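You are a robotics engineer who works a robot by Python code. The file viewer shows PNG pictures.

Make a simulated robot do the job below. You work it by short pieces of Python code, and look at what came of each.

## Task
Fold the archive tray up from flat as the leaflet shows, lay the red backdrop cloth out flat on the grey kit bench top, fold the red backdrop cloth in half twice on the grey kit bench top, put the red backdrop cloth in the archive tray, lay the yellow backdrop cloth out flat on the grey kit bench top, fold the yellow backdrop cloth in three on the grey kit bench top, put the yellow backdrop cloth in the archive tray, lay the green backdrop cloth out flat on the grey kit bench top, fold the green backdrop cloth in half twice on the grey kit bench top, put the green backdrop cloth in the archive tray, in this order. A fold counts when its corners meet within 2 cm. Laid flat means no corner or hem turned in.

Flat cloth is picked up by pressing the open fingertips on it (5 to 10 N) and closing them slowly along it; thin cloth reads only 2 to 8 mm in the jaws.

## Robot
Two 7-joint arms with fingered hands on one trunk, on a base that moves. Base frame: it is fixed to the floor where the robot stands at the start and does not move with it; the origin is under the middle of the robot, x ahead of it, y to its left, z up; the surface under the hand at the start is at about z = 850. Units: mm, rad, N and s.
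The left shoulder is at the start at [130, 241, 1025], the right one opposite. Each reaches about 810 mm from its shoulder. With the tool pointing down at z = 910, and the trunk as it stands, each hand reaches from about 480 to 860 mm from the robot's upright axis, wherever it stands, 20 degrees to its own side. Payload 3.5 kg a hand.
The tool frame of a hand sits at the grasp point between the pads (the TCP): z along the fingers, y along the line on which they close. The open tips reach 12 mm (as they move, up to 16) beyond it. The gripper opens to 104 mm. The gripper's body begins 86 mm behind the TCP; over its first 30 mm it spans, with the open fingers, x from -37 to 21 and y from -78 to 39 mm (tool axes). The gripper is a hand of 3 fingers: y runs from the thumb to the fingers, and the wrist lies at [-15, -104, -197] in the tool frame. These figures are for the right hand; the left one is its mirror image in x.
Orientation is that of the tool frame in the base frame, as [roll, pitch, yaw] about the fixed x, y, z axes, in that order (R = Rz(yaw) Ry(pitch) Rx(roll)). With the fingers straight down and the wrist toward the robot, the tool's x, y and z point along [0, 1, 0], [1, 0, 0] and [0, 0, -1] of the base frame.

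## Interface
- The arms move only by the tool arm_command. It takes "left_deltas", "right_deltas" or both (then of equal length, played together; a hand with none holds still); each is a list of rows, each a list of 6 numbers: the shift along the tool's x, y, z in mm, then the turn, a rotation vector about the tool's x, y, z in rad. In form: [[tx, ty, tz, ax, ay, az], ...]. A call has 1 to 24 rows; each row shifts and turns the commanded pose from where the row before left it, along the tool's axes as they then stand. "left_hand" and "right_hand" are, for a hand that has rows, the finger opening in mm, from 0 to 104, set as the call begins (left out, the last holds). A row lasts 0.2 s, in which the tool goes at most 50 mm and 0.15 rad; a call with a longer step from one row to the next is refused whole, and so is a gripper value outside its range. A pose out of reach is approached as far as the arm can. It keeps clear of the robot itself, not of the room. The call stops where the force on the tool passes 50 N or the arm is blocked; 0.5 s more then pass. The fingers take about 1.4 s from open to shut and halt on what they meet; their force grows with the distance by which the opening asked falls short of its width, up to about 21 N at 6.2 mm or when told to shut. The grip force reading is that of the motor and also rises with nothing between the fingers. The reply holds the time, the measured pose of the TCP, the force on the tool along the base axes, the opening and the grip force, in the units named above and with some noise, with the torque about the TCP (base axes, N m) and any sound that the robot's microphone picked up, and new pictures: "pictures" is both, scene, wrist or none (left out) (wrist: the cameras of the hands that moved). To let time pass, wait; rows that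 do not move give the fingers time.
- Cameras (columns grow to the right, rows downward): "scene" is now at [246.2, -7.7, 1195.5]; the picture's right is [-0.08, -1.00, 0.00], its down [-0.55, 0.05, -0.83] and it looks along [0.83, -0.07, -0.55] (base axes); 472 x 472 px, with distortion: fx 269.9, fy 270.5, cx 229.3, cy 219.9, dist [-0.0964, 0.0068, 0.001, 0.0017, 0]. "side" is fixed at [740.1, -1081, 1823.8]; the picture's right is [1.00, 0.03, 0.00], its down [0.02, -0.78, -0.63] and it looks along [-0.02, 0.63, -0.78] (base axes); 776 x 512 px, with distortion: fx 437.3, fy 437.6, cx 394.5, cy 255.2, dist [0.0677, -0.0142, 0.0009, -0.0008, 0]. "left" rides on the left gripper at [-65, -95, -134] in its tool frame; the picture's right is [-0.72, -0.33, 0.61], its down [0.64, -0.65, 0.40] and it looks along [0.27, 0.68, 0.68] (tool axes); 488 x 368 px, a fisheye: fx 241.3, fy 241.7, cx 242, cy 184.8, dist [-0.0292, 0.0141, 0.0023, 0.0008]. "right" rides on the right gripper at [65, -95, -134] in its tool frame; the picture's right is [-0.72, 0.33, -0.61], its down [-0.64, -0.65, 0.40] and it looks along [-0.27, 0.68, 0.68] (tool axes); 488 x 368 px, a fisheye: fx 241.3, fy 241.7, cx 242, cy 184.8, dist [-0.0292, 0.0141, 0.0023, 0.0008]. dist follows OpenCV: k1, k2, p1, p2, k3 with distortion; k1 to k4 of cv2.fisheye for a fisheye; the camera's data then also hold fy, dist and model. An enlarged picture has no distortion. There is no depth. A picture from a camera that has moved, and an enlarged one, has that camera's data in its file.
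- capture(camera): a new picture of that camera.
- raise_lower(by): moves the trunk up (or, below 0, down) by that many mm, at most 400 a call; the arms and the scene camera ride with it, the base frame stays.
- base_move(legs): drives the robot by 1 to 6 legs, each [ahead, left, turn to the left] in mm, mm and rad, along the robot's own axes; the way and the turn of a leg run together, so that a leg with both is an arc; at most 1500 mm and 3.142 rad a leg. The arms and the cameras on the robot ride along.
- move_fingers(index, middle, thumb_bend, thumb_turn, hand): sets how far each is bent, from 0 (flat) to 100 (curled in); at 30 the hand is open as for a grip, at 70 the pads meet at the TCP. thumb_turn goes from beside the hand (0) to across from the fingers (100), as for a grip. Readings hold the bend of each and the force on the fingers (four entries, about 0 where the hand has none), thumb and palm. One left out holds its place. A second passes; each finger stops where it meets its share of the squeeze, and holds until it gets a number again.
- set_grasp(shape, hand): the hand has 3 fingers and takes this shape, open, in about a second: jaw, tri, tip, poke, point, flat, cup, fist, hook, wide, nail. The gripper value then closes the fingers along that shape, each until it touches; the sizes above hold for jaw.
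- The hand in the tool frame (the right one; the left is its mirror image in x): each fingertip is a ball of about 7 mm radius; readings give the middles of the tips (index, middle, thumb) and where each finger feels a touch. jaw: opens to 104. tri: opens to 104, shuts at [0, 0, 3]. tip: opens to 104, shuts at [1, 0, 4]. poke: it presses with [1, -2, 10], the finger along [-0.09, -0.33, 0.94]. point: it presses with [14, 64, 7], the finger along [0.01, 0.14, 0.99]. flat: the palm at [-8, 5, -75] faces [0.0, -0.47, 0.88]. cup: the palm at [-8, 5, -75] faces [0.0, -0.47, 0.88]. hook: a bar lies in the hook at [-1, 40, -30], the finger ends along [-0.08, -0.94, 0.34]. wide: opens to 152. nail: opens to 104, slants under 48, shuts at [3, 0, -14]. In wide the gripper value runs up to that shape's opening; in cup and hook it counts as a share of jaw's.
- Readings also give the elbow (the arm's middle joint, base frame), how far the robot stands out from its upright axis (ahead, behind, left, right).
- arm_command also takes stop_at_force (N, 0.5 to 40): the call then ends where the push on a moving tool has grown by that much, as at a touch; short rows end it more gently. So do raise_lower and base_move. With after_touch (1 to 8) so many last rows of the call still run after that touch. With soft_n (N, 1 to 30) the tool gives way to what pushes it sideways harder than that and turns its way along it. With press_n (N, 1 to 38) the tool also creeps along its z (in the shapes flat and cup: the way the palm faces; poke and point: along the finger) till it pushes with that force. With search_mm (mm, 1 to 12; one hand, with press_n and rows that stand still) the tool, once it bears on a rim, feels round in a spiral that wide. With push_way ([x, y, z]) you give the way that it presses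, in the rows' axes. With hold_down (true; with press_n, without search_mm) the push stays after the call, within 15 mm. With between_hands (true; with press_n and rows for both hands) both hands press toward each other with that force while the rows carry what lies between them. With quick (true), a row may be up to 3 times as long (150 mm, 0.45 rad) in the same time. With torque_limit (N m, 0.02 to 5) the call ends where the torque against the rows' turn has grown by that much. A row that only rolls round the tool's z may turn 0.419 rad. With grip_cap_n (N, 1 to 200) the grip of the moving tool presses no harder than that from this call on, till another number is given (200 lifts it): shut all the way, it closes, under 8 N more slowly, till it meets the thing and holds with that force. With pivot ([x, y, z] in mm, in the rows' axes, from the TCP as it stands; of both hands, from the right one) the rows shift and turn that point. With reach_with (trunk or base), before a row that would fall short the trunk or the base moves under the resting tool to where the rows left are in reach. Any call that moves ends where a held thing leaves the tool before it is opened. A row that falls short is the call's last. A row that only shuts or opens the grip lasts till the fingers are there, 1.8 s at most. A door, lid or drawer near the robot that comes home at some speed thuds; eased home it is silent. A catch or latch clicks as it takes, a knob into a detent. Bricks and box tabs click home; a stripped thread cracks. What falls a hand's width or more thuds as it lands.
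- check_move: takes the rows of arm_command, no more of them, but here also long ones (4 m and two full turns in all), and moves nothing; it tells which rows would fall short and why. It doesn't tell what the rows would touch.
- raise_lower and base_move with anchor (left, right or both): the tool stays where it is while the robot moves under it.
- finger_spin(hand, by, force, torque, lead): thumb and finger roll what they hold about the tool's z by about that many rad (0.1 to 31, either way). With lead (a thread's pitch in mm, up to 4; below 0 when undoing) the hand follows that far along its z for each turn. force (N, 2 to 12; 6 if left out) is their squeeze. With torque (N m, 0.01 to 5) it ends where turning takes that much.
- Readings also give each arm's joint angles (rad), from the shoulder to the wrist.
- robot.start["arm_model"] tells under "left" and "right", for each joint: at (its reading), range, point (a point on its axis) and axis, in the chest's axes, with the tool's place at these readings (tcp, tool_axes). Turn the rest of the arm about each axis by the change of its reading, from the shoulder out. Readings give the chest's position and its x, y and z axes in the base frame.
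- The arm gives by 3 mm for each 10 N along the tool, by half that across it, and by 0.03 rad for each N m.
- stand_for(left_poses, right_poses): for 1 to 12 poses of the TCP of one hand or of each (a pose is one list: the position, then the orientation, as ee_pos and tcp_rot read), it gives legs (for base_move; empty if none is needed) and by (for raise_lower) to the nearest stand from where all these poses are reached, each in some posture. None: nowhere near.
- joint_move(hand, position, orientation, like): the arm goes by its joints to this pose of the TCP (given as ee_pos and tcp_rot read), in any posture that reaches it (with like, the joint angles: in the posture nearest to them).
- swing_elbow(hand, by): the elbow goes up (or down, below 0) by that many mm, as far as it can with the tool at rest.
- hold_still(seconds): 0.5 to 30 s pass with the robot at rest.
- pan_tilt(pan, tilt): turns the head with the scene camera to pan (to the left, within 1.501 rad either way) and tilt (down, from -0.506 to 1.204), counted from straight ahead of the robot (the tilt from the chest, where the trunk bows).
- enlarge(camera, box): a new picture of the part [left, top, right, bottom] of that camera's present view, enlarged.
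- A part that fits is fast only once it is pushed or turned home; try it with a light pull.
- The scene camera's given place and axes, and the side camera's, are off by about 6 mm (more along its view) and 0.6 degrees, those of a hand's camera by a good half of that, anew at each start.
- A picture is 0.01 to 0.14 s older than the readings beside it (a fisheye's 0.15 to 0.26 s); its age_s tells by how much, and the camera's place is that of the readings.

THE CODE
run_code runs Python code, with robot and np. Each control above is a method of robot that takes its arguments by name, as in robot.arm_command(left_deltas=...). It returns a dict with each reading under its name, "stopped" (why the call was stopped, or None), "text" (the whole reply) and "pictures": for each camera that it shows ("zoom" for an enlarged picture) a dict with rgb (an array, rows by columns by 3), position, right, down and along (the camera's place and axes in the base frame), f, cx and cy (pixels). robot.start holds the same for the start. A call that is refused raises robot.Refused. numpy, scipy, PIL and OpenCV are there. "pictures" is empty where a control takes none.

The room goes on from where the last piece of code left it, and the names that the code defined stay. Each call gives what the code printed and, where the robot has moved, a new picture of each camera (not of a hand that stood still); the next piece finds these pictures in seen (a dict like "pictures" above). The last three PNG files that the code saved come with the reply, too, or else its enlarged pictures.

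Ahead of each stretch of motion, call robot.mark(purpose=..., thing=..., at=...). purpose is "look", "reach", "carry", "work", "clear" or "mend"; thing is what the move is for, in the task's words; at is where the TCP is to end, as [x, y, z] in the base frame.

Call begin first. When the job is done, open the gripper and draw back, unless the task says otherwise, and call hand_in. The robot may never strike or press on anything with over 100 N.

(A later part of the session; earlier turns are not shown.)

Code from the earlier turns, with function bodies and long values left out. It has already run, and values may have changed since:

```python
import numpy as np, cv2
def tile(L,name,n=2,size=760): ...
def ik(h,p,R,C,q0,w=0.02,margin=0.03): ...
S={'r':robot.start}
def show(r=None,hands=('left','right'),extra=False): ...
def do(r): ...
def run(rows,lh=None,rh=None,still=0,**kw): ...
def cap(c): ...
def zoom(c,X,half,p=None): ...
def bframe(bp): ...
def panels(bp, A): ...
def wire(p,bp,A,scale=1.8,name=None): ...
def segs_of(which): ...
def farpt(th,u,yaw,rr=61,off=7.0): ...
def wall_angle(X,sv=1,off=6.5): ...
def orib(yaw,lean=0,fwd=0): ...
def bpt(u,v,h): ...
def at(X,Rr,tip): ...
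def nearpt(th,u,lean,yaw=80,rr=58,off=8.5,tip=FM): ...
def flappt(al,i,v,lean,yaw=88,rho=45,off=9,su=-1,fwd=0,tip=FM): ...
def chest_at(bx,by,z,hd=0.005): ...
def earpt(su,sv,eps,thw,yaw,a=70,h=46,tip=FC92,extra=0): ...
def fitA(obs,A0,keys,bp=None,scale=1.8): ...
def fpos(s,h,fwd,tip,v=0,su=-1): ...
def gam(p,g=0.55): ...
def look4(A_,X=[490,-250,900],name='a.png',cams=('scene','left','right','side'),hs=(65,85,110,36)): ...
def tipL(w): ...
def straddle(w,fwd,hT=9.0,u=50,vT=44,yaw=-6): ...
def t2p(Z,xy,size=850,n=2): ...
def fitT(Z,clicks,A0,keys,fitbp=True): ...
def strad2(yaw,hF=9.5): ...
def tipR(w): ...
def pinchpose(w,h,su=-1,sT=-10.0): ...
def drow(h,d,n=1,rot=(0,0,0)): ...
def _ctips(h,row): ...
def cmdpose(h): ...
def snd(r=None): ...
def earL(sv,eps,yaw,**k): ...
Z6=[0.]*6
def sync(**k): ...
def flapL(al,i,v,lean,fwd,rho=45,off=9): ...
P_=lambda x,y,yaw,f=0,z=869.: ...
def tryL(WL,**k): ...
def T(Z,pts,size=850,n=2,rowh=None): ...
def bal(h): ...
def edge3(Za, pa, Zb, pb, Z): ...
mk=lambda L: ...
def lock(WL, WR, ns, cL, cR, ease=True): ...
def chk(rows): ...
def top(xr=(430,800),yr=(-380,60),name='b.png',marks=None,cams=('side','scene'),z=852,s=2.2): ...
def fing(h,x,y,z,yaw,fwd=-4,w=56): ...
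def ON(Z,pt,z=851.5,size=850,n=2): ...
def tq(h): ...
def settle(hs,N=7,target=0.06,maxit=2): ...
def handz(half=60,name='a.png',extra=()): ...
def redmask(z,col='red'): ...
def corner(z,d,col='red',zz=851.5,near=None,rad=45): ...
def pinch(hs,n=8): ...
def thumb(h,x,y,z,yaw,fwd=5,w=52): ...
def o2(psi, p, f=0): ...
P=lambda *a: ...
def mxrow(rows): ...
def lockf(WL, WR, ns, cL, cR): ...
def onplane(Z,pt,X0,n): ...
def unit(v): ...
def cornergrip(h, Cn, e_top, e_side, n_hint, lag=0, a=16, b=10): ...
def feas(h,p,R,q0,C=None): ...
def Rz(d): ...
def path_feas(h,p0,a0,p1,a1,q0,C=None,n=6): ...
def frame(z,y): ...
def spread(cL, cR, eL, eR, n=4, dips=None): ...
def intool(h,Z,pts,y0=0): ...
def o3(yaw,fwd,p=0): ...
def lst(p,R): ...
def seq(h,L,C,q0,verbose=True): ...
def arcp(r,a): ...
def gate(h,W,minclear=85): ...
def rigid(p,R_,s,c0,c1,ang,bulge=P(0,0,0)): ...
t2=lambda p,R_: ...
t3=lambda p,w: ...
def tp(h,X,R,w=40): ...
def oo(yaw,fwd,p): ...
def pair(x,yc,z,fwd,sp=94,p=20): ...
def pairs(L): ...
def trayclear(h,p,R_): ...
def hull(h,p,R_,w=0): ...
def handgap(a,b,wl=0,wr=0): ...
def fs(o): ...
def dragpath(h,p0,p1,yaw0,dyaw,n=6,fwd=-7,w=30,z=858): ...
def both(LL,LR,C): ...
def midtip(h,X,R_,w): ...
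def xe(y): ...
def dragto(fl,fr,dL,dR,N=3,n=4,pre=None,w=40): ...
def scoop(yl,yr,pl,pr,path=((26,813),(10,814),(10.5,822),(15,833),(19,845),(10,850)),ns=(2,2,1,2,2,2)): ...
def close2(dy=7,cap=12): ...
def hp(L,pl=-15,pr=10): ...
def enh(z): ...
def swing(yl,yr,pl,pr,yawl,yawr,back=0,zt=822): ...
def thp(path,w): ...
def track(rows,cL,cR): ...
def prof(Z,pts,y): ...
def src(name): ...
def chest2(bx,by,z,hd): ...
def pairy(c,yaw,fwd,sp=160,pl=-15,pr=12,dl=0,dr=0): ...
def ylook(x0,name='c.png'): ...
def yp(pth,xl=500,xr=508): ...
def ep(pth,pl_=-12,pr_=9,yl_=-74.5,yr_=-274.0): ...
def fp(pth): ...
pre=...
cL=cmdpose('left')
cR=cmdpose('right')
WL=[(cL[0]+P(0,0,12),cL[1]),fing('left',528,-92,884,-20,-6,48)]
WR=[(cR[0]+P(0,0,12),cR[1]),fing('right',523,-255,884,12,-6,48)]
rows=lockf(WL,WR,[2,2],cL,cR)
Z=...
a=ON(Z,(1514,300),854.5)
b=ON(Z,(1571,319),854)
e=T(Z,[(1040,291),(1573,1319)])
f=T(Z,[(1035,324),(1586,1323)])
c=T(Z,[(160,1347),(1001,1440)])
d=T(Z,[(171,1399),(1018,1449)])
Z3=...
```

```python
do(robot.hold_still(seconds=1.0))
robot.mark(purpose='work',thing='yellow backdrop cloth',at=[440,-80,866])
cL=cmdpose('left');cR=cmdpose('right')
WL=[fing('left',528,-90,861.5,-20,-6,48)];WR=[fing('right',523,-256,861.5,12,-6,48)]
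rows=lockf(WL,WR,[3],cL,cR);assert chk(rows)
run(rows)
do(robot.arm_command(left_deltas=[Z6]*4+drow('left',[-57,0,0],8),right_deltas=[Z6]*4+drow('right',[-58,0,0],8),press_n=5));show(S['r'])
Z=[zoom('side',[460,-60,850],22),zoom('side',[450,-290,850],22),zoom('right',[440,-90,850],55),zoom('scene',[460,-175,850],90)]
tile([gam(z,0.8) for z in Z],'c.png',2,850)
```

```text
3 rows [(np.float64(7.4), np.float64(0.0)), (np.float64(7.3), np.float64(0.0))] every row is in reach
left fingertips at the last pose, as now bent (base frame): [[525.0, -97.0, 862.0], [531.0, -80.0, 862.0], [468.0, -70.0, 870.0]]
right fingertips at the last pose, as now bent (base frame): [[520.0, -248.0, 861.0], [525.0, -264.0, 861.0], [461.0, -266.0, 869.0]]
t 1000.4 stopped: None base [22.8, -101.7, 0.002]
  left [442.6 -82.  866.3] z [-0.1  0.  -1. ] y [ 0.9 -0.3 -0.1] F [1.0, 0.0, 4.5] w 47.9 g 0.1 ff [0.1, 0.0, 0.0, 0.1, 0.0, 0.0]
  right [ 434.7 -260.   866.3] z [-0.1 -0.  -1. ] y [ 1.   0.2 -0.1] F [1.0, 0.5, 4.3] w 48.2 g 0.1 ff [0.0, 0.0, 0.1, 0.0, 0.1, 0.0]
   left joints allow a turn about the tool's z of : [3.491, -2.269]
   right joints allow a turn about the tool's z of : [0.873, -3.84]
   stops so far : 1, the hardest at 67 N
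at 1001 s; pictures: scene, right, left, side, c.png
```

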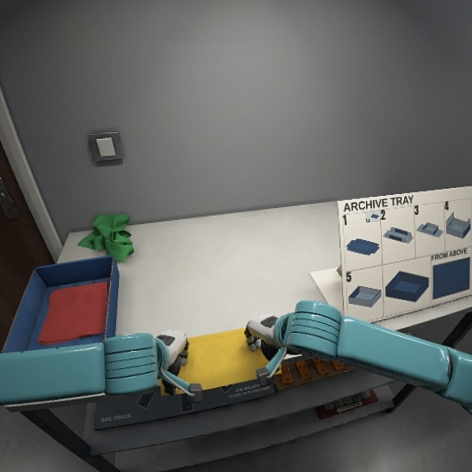

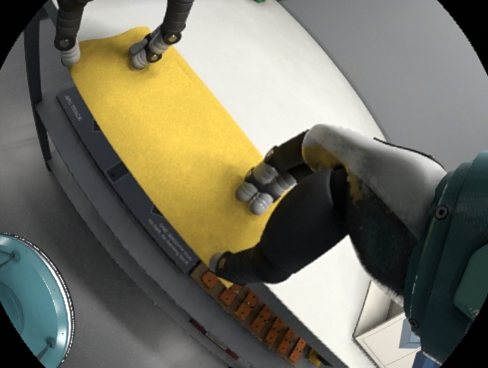

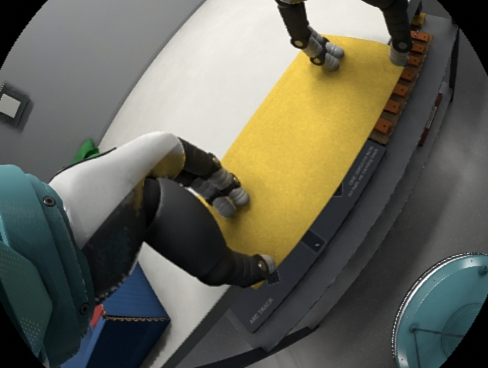

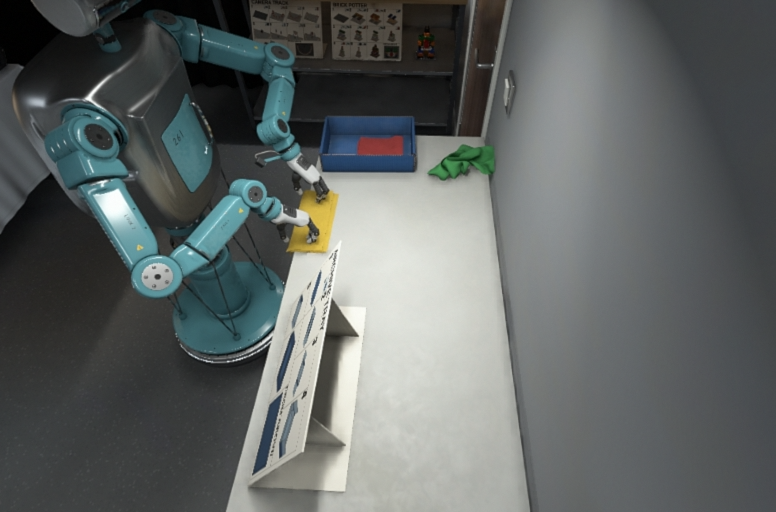

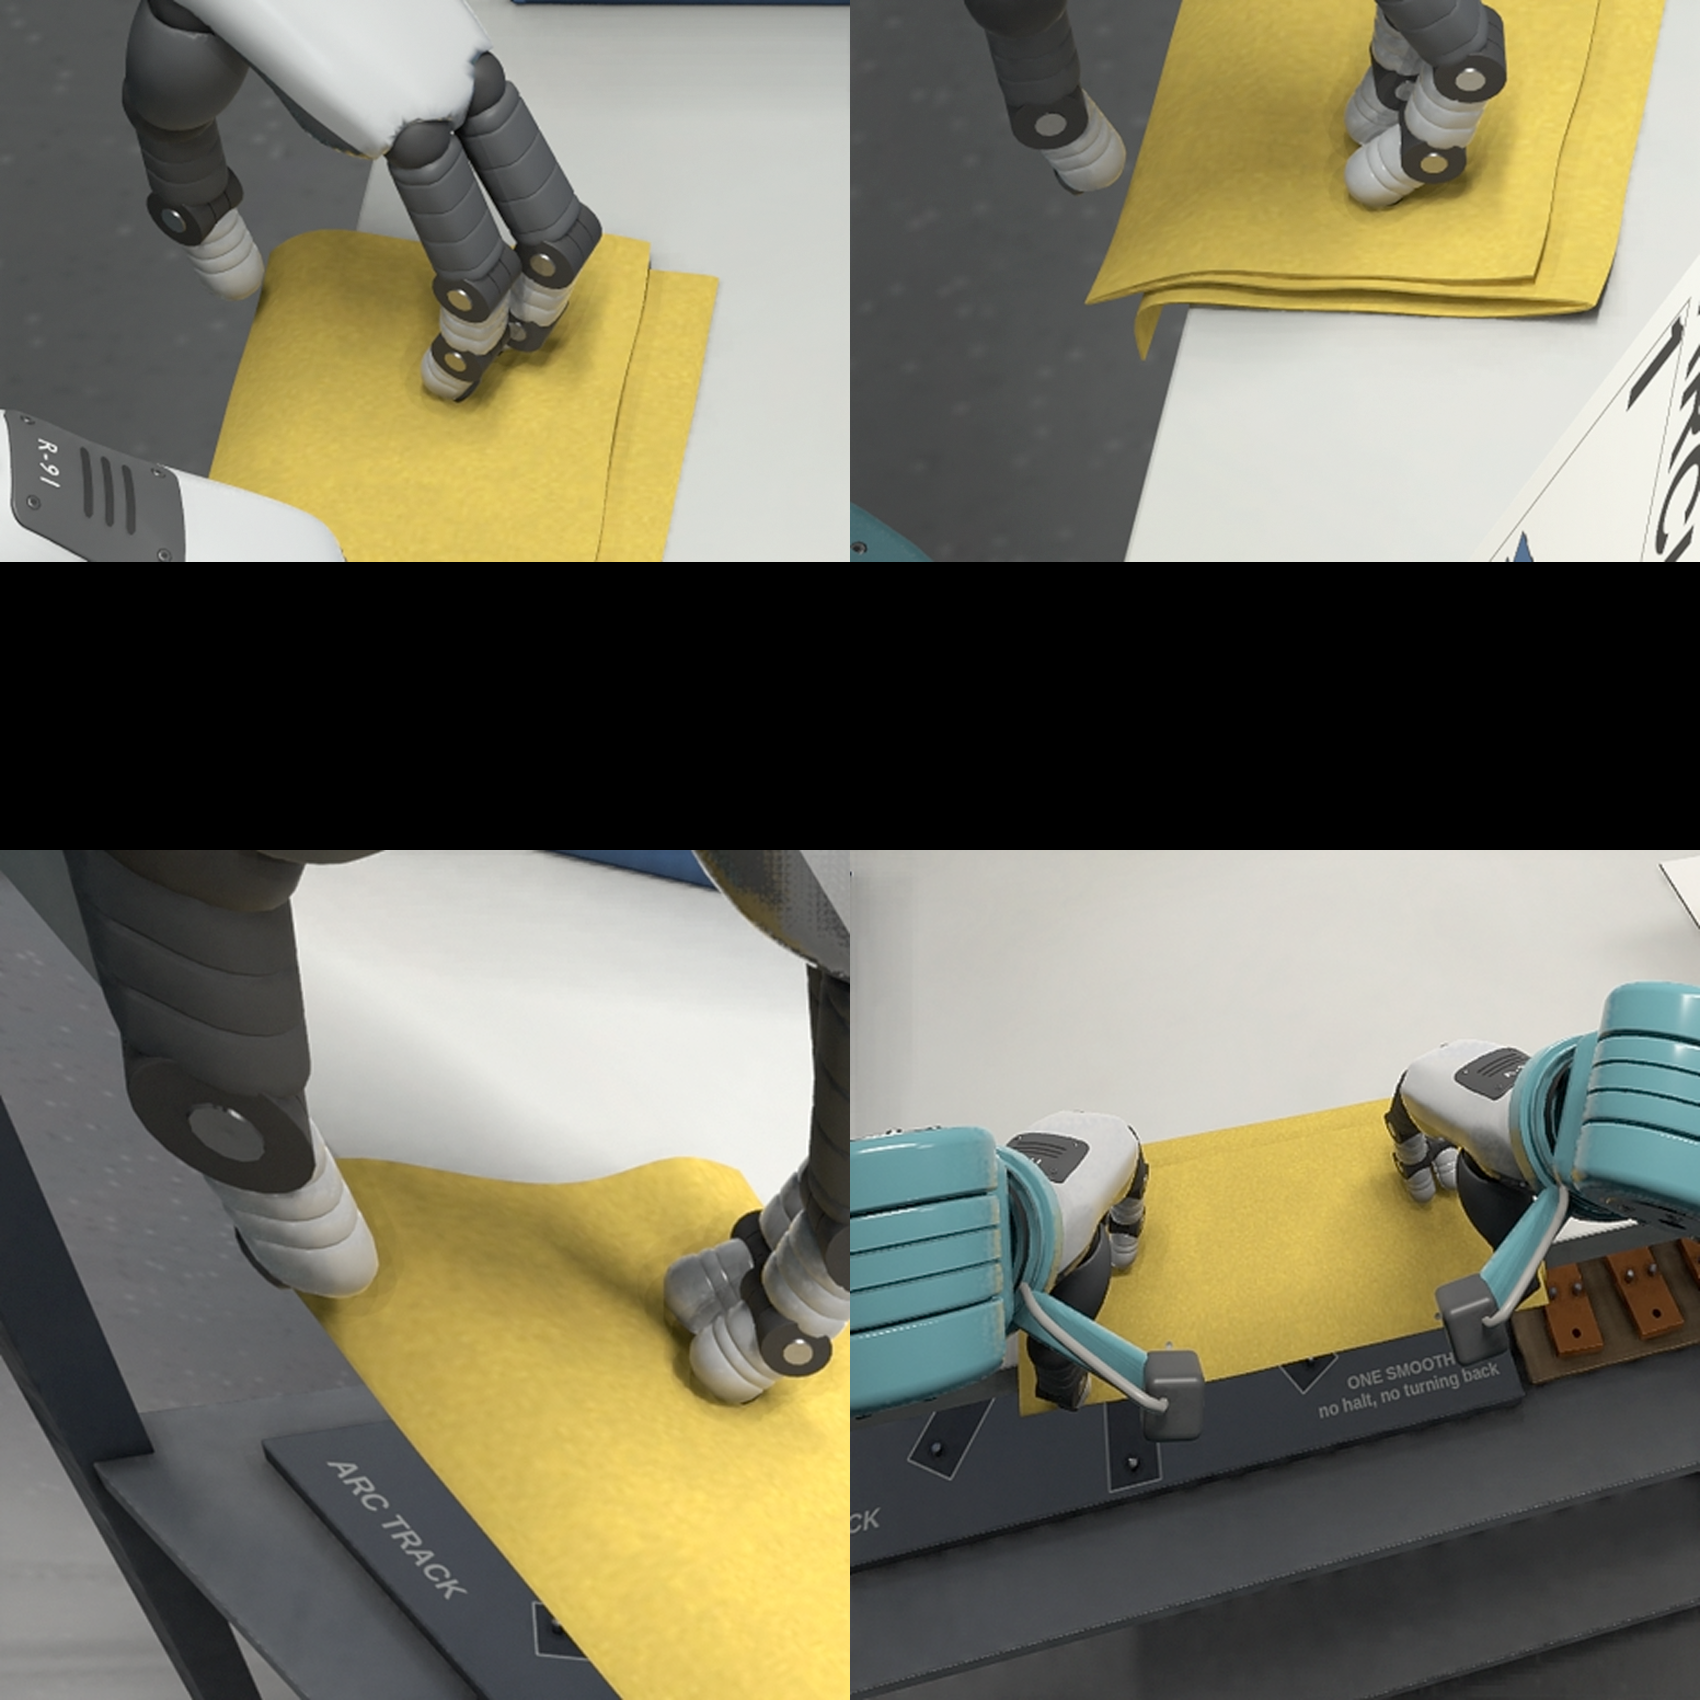

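```python
print(onplane(Z,(1143,360),[0,-297,0],[0,1,0]).round(1),onplane(Z,(1085,303),[0,-291,0],[0,1,0]).round(1))
LAY=[((617,228,1040),4),((617,145,884),6)]
C=chest2(150,-150,1242,np.radians(42))
for i,h in enumerate(('left','right')):
    q=S['r'][h+'_joint angles'];o=[]
    for c,f in LAY:
        w=pairy(c,90,f,184,-12,6,-12,0)[i];q,ep_,er=ik(h,*w,C,q,w=0.004,margin=0.25);o.append((round(ep_),round(er,2),trayclear(h,*w)))
    print(h,o,q.round(1))
yl,yr,pl,pr=-79.5,-263.5,-14,8
robot.mark(purpose='reach',thing='yellow backdrop cloth',at=[392,-80,845])
swing(yl,yr,pl,pr,-20,12,zt=818)
Z=[zoom('side',[430,-70,845],22),zoom('side',[425,-290,845],22),zoom('right',[425,-85,840],40),zoom('left',[420,-265,840],40)]
tile([gam(z,0.7) for z in Z],'c.png',2,850)
```

```text
[ 416.6 -297.   830.5] [ 404.7 -291.   843.3]
left [(0, np.float64(0.0), (101.9, 2, 3)), (0, np.float64(0.0), (15.3, 5, 0))] [ 1.4 -0.  -1.8  1.6  0.6 -1.7  2.4]
right [(0, np.float64(0.0), (103.3, 2, 3)), (0, np.float64(0.0), (20.4, 8, 1))] [ 0.9  0.3 -0.5  1.1  1.1 -1.1 -0.6]
right [(0.0, 0.0, 0.28, 4.0, 216.0), (0.0, 0.0, 0.18, 4.0, 223.0), (0.0, 0.0, 0.69, 4.0, 221.0)]
12 rows [(np.float64(12.9), np.float64(0.14)), (np.float64(12.9), np.float64(0.135))] every row is in reach
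left fingertips at the last pose, as now bent (base frame): [[410.0, -86.0, 868.0], [414.0, -70.0, 866.0], [377.0, -80.0, 814.0]]
right fingertips at the last pose, as now bent (base frame): [[406.0, -257.0, 868.0], [408.0, -274.0, 867.0], [374.0, -263.0, 814.0]]
t 1003.4 stopped: None base [22.8, -101.7, 0.002]
  left [392.1 -79.3 842.4] z [ 0.8 -0.2 -0.5] y [0.5 0.  0.9] F [0.3, 0.6, 0.1] w 39.4 g 0.1 ff [0.1, 0.0, 0.0, 0.1, 0.1, 0.1]
  right [ 387.8 -263.6  841.7] z [ 0.8  0.1 -0.5] y [ 0.5 -0.   0.9] F [-0.2, 0.5, -0.2] w 39.6 g 0.1 ff [0.0, 0.0, 0.0, 0.0, 0.0, 0.0]
   left joints allow a turn about the tool's z of : [4.887, -1.745]
   right joints allow a turn about the tool's z of : [2.269, -1.396]
   stops so far : 1, the hardest at 67 N
at 1003 s; pictures: scene, right, left, side, c.png
```

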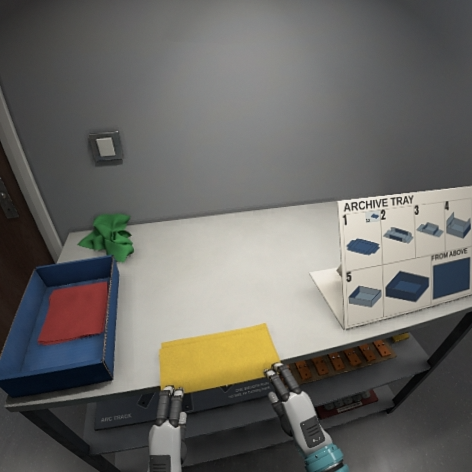

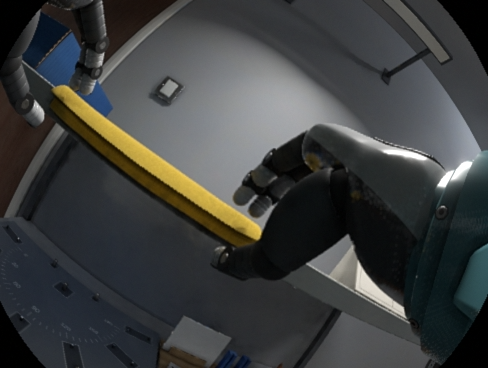

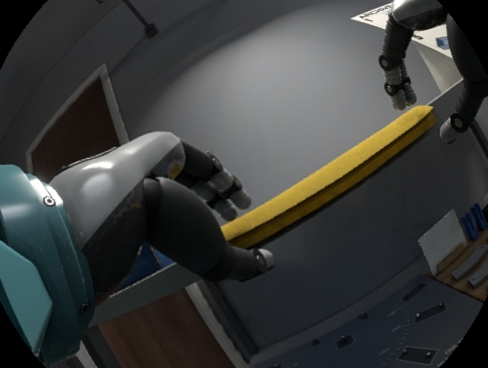

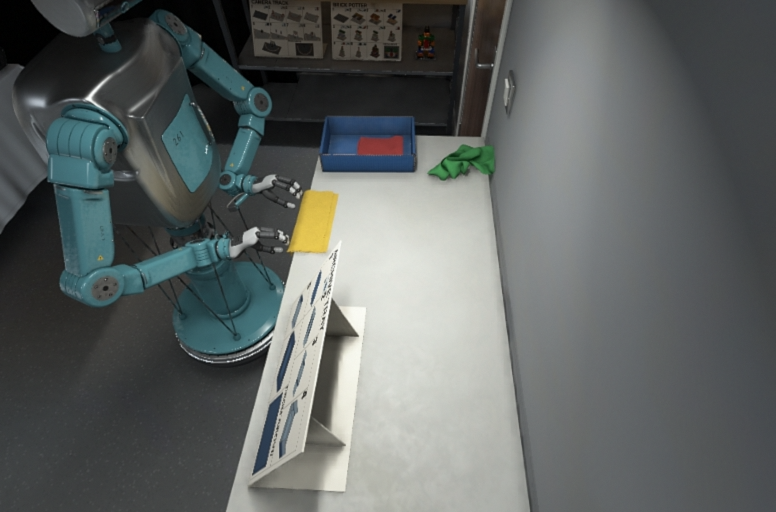

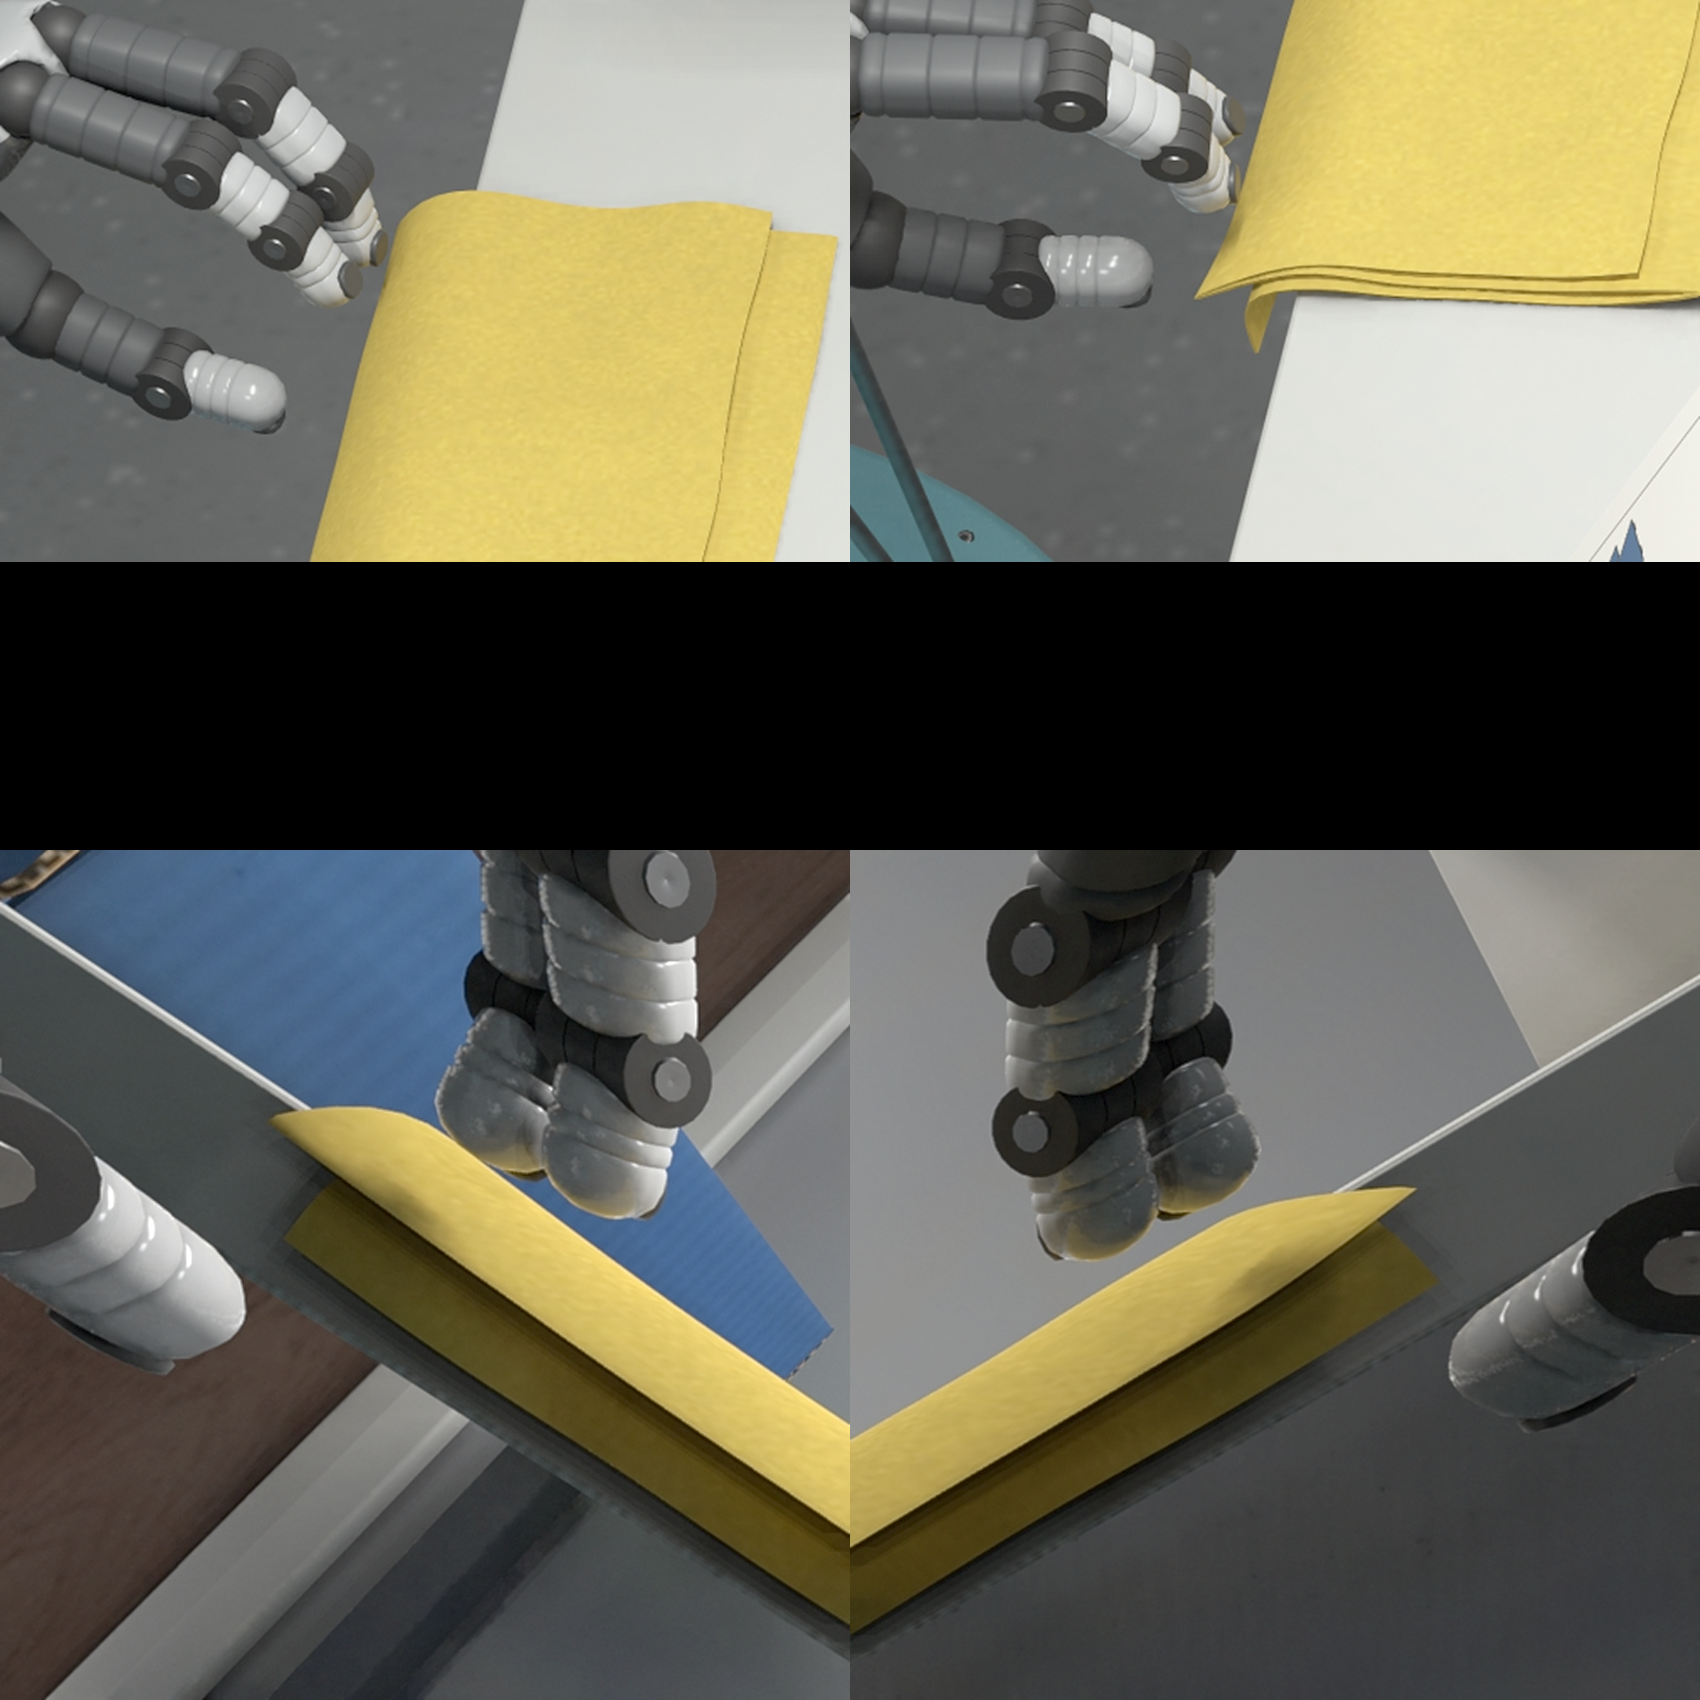

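```python
a=T(Z,[(1257,352),(1438,1281)]);print('right d',xe(a[1])-a[0])
a=T(Z,[(1196,297),(1416,1188)]);print('right fold d',xe(a[1])-a[0])
Z3=[zoom('left',[425,-70,835],45),zoom('right',[420,-270,835],45),zoom('scene',[420,-60,835],35),zoom('scene',[415,-285,835],35)]
tile([gam(z,0.6) for z in Z3],'a.png',2,850)
for y_ in (-50,-52.5,-55): print(onplane(Z,(284,1239),[0,y_,0],[0,1,0]).round(1),onplane(Z,(270,1119),[0,y_+6,0],[0,1,0]).round(1))
```

```text
[ 417.5 -296.3  828.2] [0.1 0.1] [[424.9, -314.3], [-494.1, 533.0]]
right d 11.328210970068426
[ 405.3 -291.6  841.7] [0. 0.] [[408.5, -299.0], [621.7, -495.9]]
right fold d 23.694105929327293
[428.2 -50.  833.2] [420.1 -44.  846.8]
[425.  -52.5 833.2] [417.2 -46.5 846.6]
[421.9 -55.  833.2] [414.3 -49.  846.4]
at 1003 s; pictures: a.png
```

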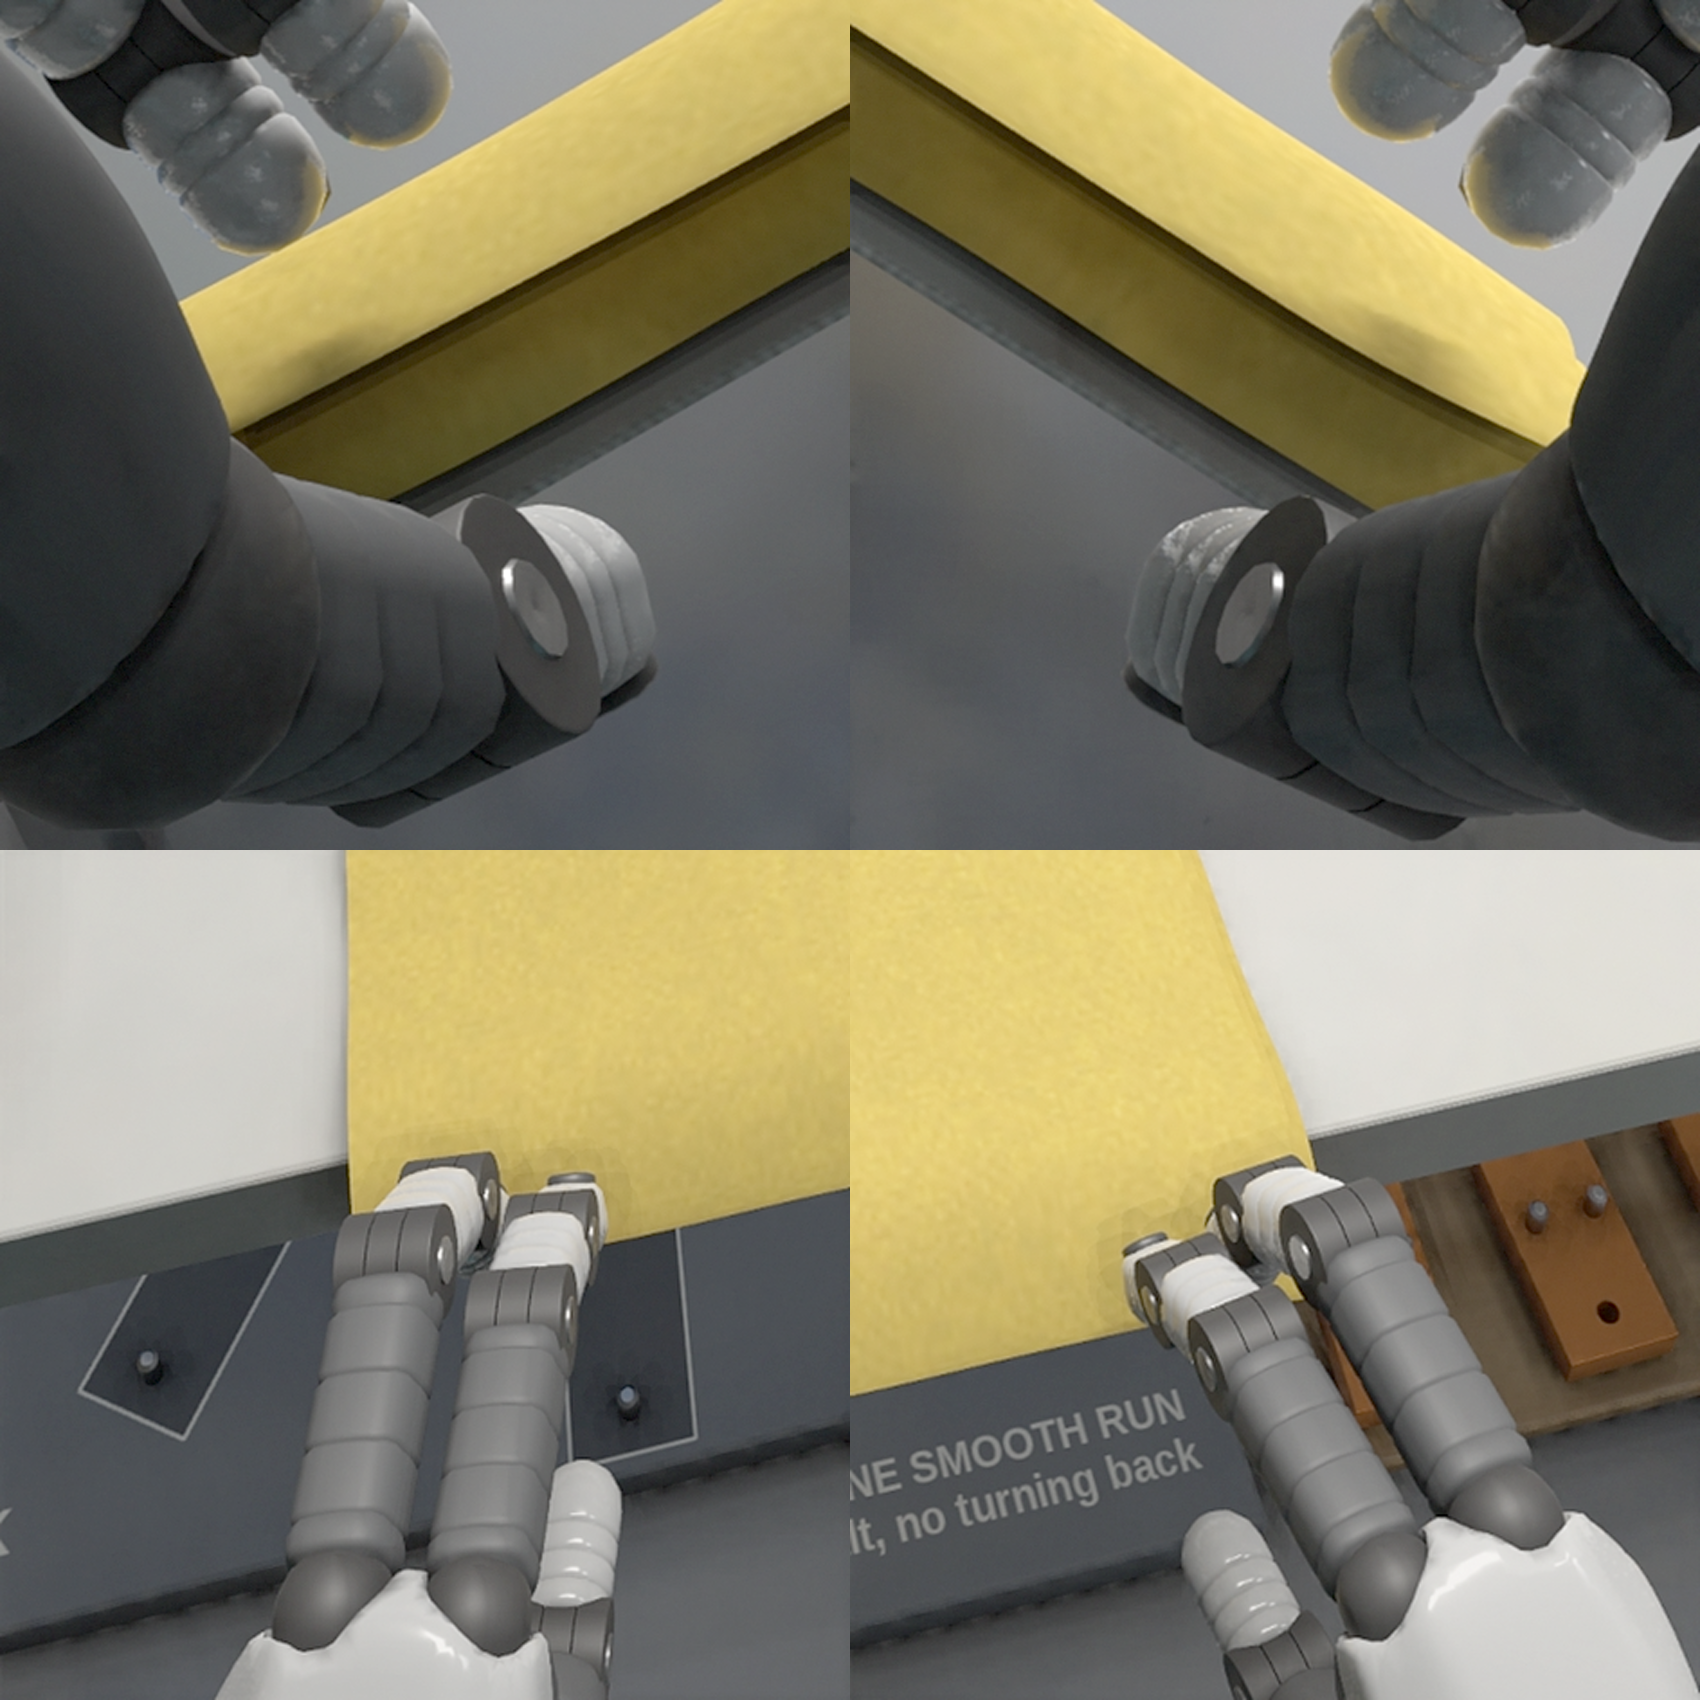

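```python
cL=cmdpose('left');cR=cmdpose('right')
pL=[(28,817),(9,819),(8,823),(8.3,827.5),(11.5,830.5),(16,834),(19,839),(17,844),(13.5,849),(12.5,854)]
pR=[(28,816),(8.5,817.5),(7.3,820.5),(8.2,823.5),(11.8,826.5),(16.5,830.5),(19.5,836.5),(17.5,843),(13.5,849),(12.5,854)]
WL=[tp('left',[xe(yl)-d,yl,z],o3(0,59,pl)) for d,z in pL];WR=[tp('right',[xe(yr)-d,yr,z],o3(0,59,pr)) for d,z in pR]
rows=lockf(WL,WR,[2,2,1,2,1,1,1,1,1,1],cL,cR);assert chk(rows)
robot.mark(purpose='reach',thing='yellow backdrop cloth',at=[float(v) for v in WL[-1][0]])
run(rows,stop_at_force=8);show(S['r'])
Z=[zoom('side',[430,-70,850],16),zoom('side',[425,-280,850],16),zoom('right',[425,-80,855],32),zoom('left',[420,-268,855],32)]
tile([gam(z,0.6) for z in Z],'c.png',2,850)
```

```text
13 rows [(np.float64(14.3), np.float64(0.0)), (np.float64(13.7), np.float64(0.0))] every row is in reach
left fingertips at the last pose, as now bent (base frame): [[450.0, -86.0, 901.0], [454.0, -69.0, 898.0], [422.0, -80.0, 853.0]]
right fingertips at the last pose, as now bent (base frame): [[445.0, -258.0, 900.0], [448.0, -274.0, 900.0], [417.0, -264.0, 853.0]]
t 1007.9 stopped: None base [22.8, -101.7, 0.002]
  left [434.2 -79.6 877.9] z [ 0.8 -0.2 -0.5] y [0.5 0.  0.9] F [0.5, 0.7, 0.1] w 39.7 g 0.1 ff [0.0, 0.0, 0.0, 0.1, 0.1, 0.0]
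  right [ 429.  -264.5  879.2] z [ 0.8  0.1 -0.5] y [ 0.5 -0.   0.9] F [-0.1, 1.1, -0.3] w 39.8 g 0.0 ff [0.0, 0.0, 0.0, 0.0, 0.0, 0.0]
   left joints allow a turn about the tool's z of : [5.061, -2.094]
   right joints allow a turn about the tool's z of : [1.92, -1.222]
   stops so far : 1, the hardest at 67 N
at 1008 s; pictures: scene, right, left, side, c.png
```

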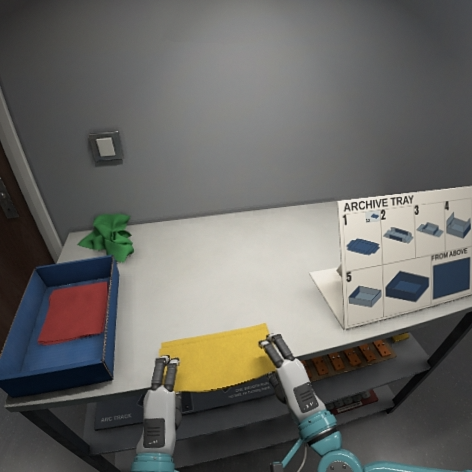

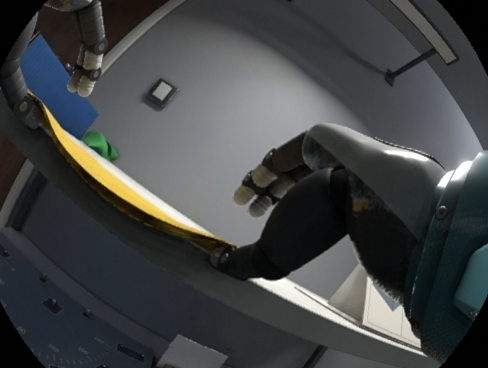

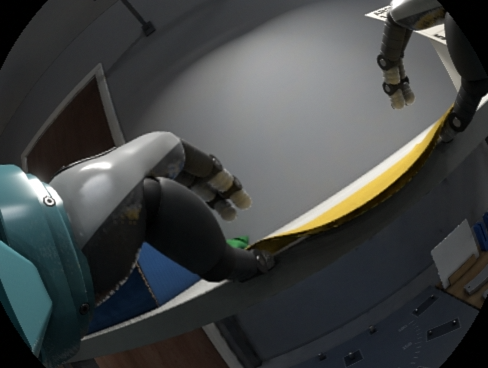

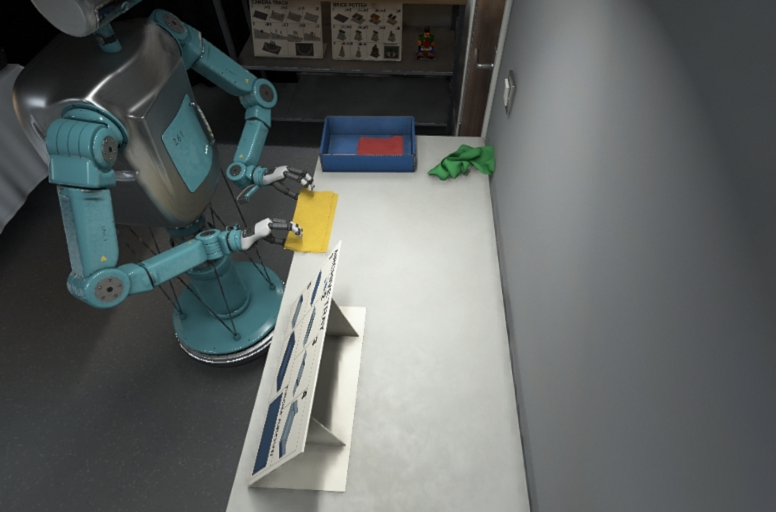

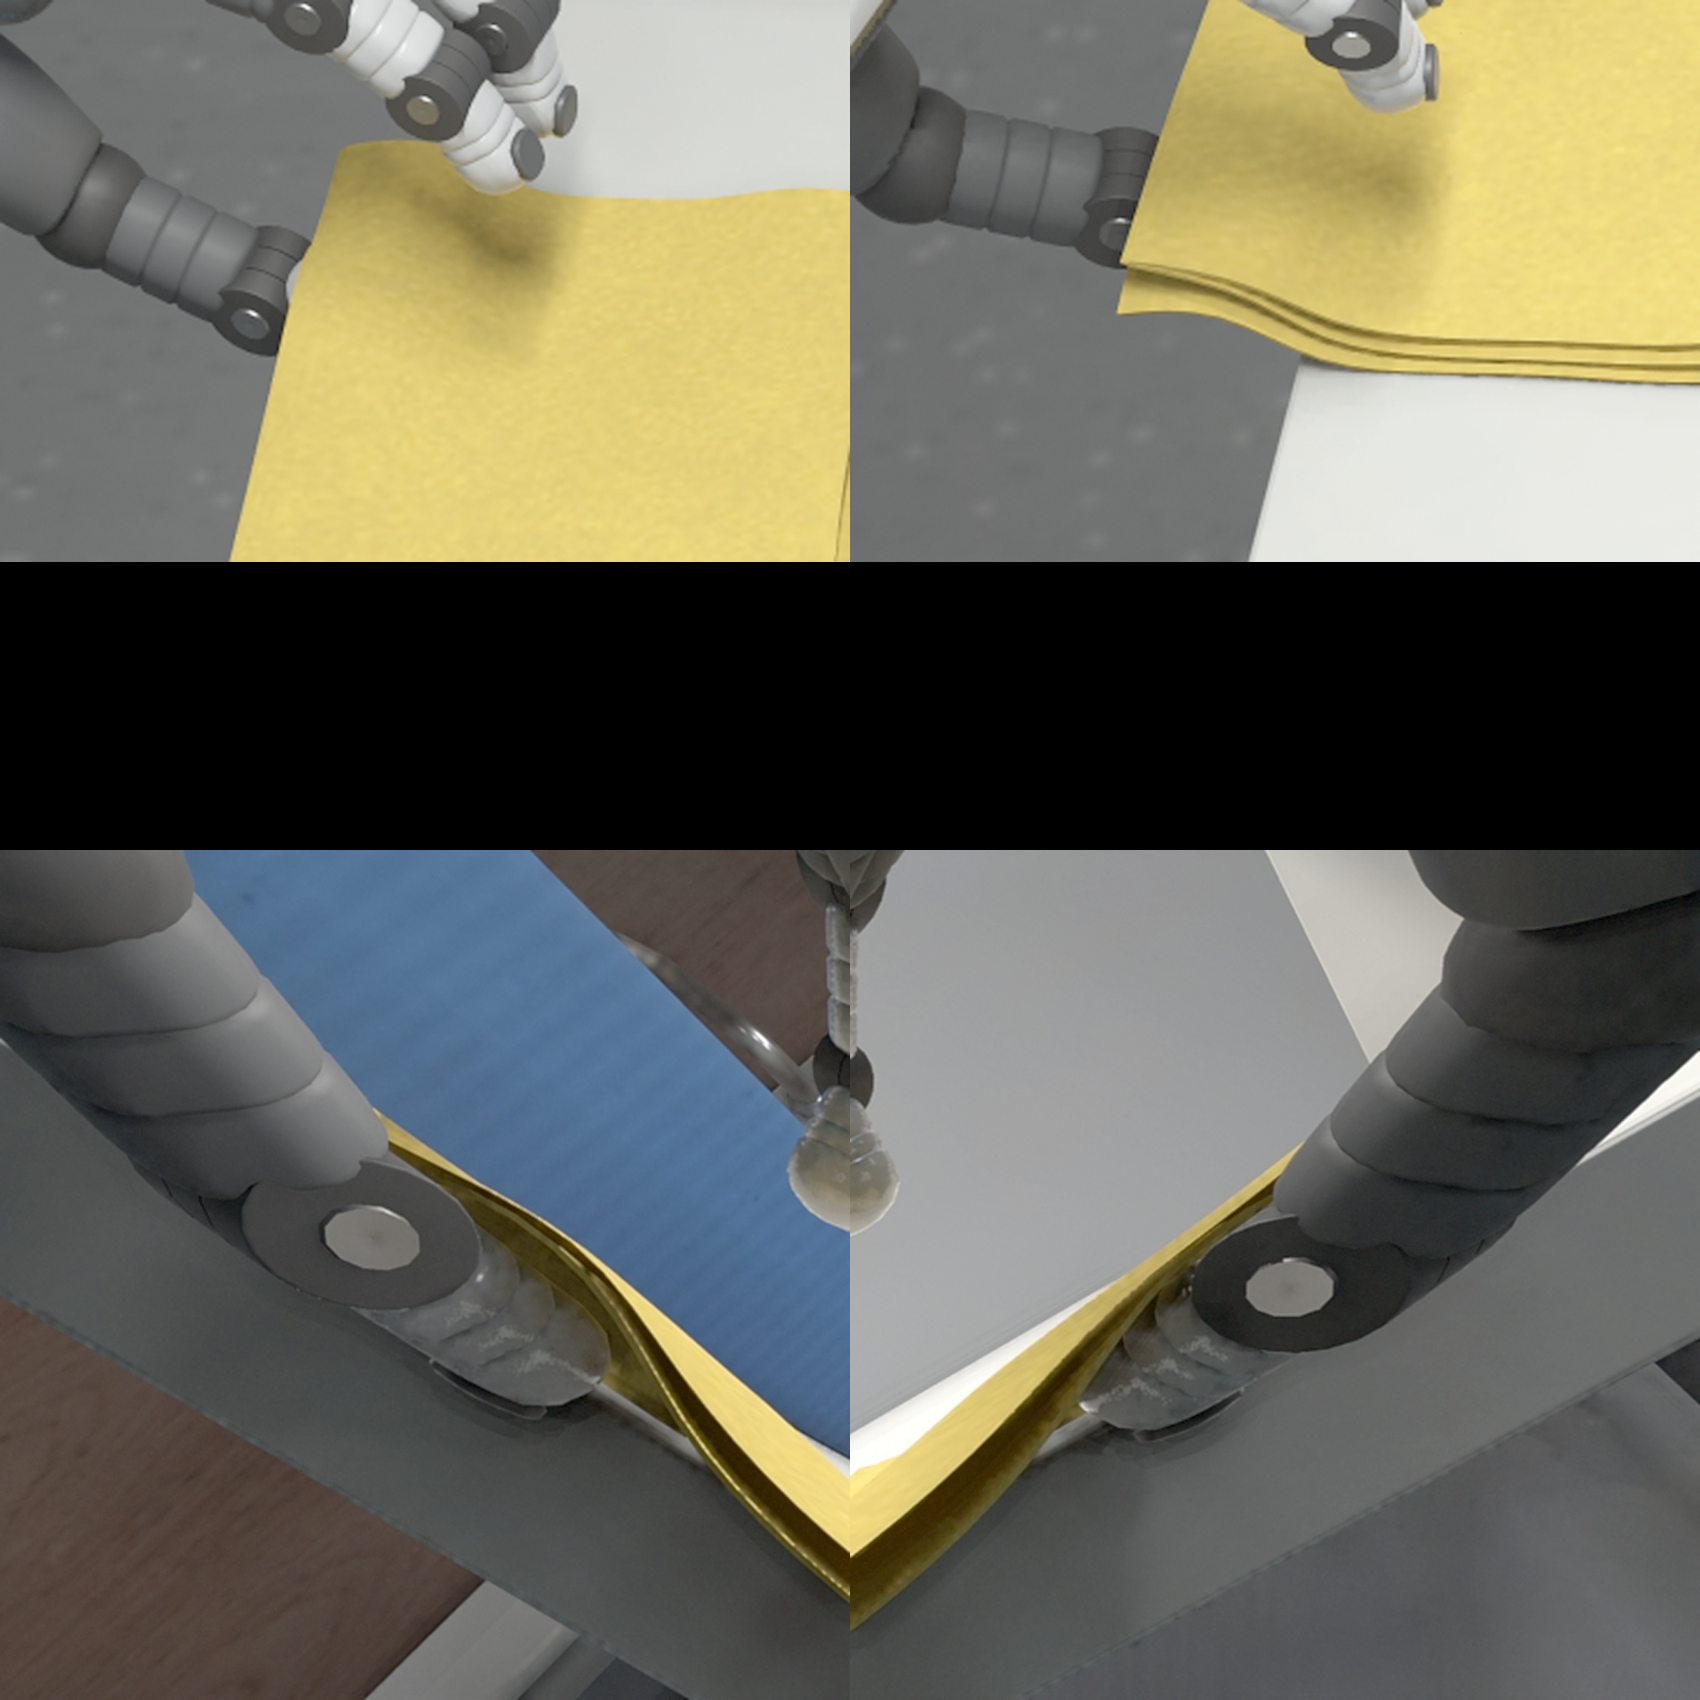

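```python
robot.mark(purpose='reach',thing='yellow backdrop cloth',at=[430,-80,873])
close2(dy=7,cap=12)
r_=S['r']
if min(r_['left_grasp_force'],r_['right_grasp_force'])>9:
    cL=cmdpose('left');cR=cmdpose('right');sp=np.linalg.norm(cL[0]-cR[0])-1.5;print(sp,cL[0].round(1),cR[0].round(1))
    WW=[pairy(c,yw,f,sp,pl_,pr_) for c,yw,f,pl_,pr_ in [((438,-172,905),-1.4,46,-14,8),((462,-170,948),-1,30,-14,8),((495,-162,995),0,16,-13,7),((545,-145,1048),0,6,-12,6)]]
    WL=[w[0] for w in WW];WR=[w[1] for w in WW]
    rows=lockf(WL,WR,[3,3,3,4],cL,cR)
    ok=chk(rows) and gate('right',WR);print(ok)
    if ok:
        robot.mark(purpose='carry',thing='yellow backdrop cloth',at=[525,145,885])
        run(rows);show(S['r'])
        Z=[zoom('side',[545,-145,1000],60),zoom('scene',[545,-145,1000],130),cap('right'),cap('left')]
        tile([gam(z,0.7) for z in Z],'c.png',2,850)
```

```text
t 1010.0 stopped: None base [22.8, -101.7, 0.002]
  left [428.9 -78.7 873.5] z [ 0.8 -0.2 -0.5] y [0.5 0.  0.9] F [0.2, -0.4, -0.4] w 0.0 g 12.2 ff [0.0, 0.0, 0.0, 0.0, 0.1, 0.0]
  right [ 426.4 -263.7  872.8] z [ 0.8  0.1 -0.5] y [ 0.5 -0.   0.9] F [0.2, -0.1, -0.6] w 0.1 g 11.6 ff [0.0, 0.1, 0.1, 0.1, 0.0, 0.0]
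   left_mean force : [0.05, -0.28, -0.15]
   right_mean force : [-0.04, 0.25, -0.07]
   left joints allow a turn about the tool's z of : [5.061, -2.094]
   right joints allow a turn about the tool's z of : [1.92, -1.222]
   stops so far : 1, the hardest at 67 N
182.65975064285524 [430.8 -79.1 872.3] [ 424.4 -263.2  872. ]
13 rows [(np.float64(19.5), np.float64(0.097)), (np.float64(20.2), np.float64(0.097))] every row is in reach
left fingertips at the last pose, as now bent (base frame): [[550.0, -60.0, 1045.0], [550.0, -44.0, 1042.0], [535.0, -54.0, 1044.0]]
right fingertips at the last pose, as now bent (base frame): [[547.0, -229.0, 1046.0], [549.0, -248.0, 1043.0], [534.0, -237.0, 1044.0]]
right [(0.0, 0.0, 0.32, 4.0, 216.0), (0.0, 0.0, 0.13, 4.0, 218.0), (0.0, 0.0, 0.18, 4.0, 224.0), (0.0, 0.0, 0.33, 6.0, 238.0)]
True
t 1013.4 stopped: None base [22.7, -101.7, 0.002]
  left [ 545.   -53.9 1049.8] z [ 0.1 -0.2 -1. ] y [ 1.  -0.   0.1] F [0.5, -0.7, 0.2] w 0.0 g 12.0 ff [0.0, 0.1, 0.0, 0.0, 0.0, 0.1]
  right [ 543.6 -237.8 1048.7] z [ 0.1  0.1 -1. ] y [1.  0.  0.1] F [0.1, 1.1, -0.8] w 0.1 g 12.3 ff [0.1, 0.0, 0.1, 0.0, 0.0, 0.0]
   left joints allow a turn about the tool's z of : [3.665, -2.094]
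   right joints allow a turn about the tool's z of : [1.92, -3.665]
   stops so far : 1, the hardest at 67 N
at 1015 s; pictures: scene, right, left, side, c.png
```

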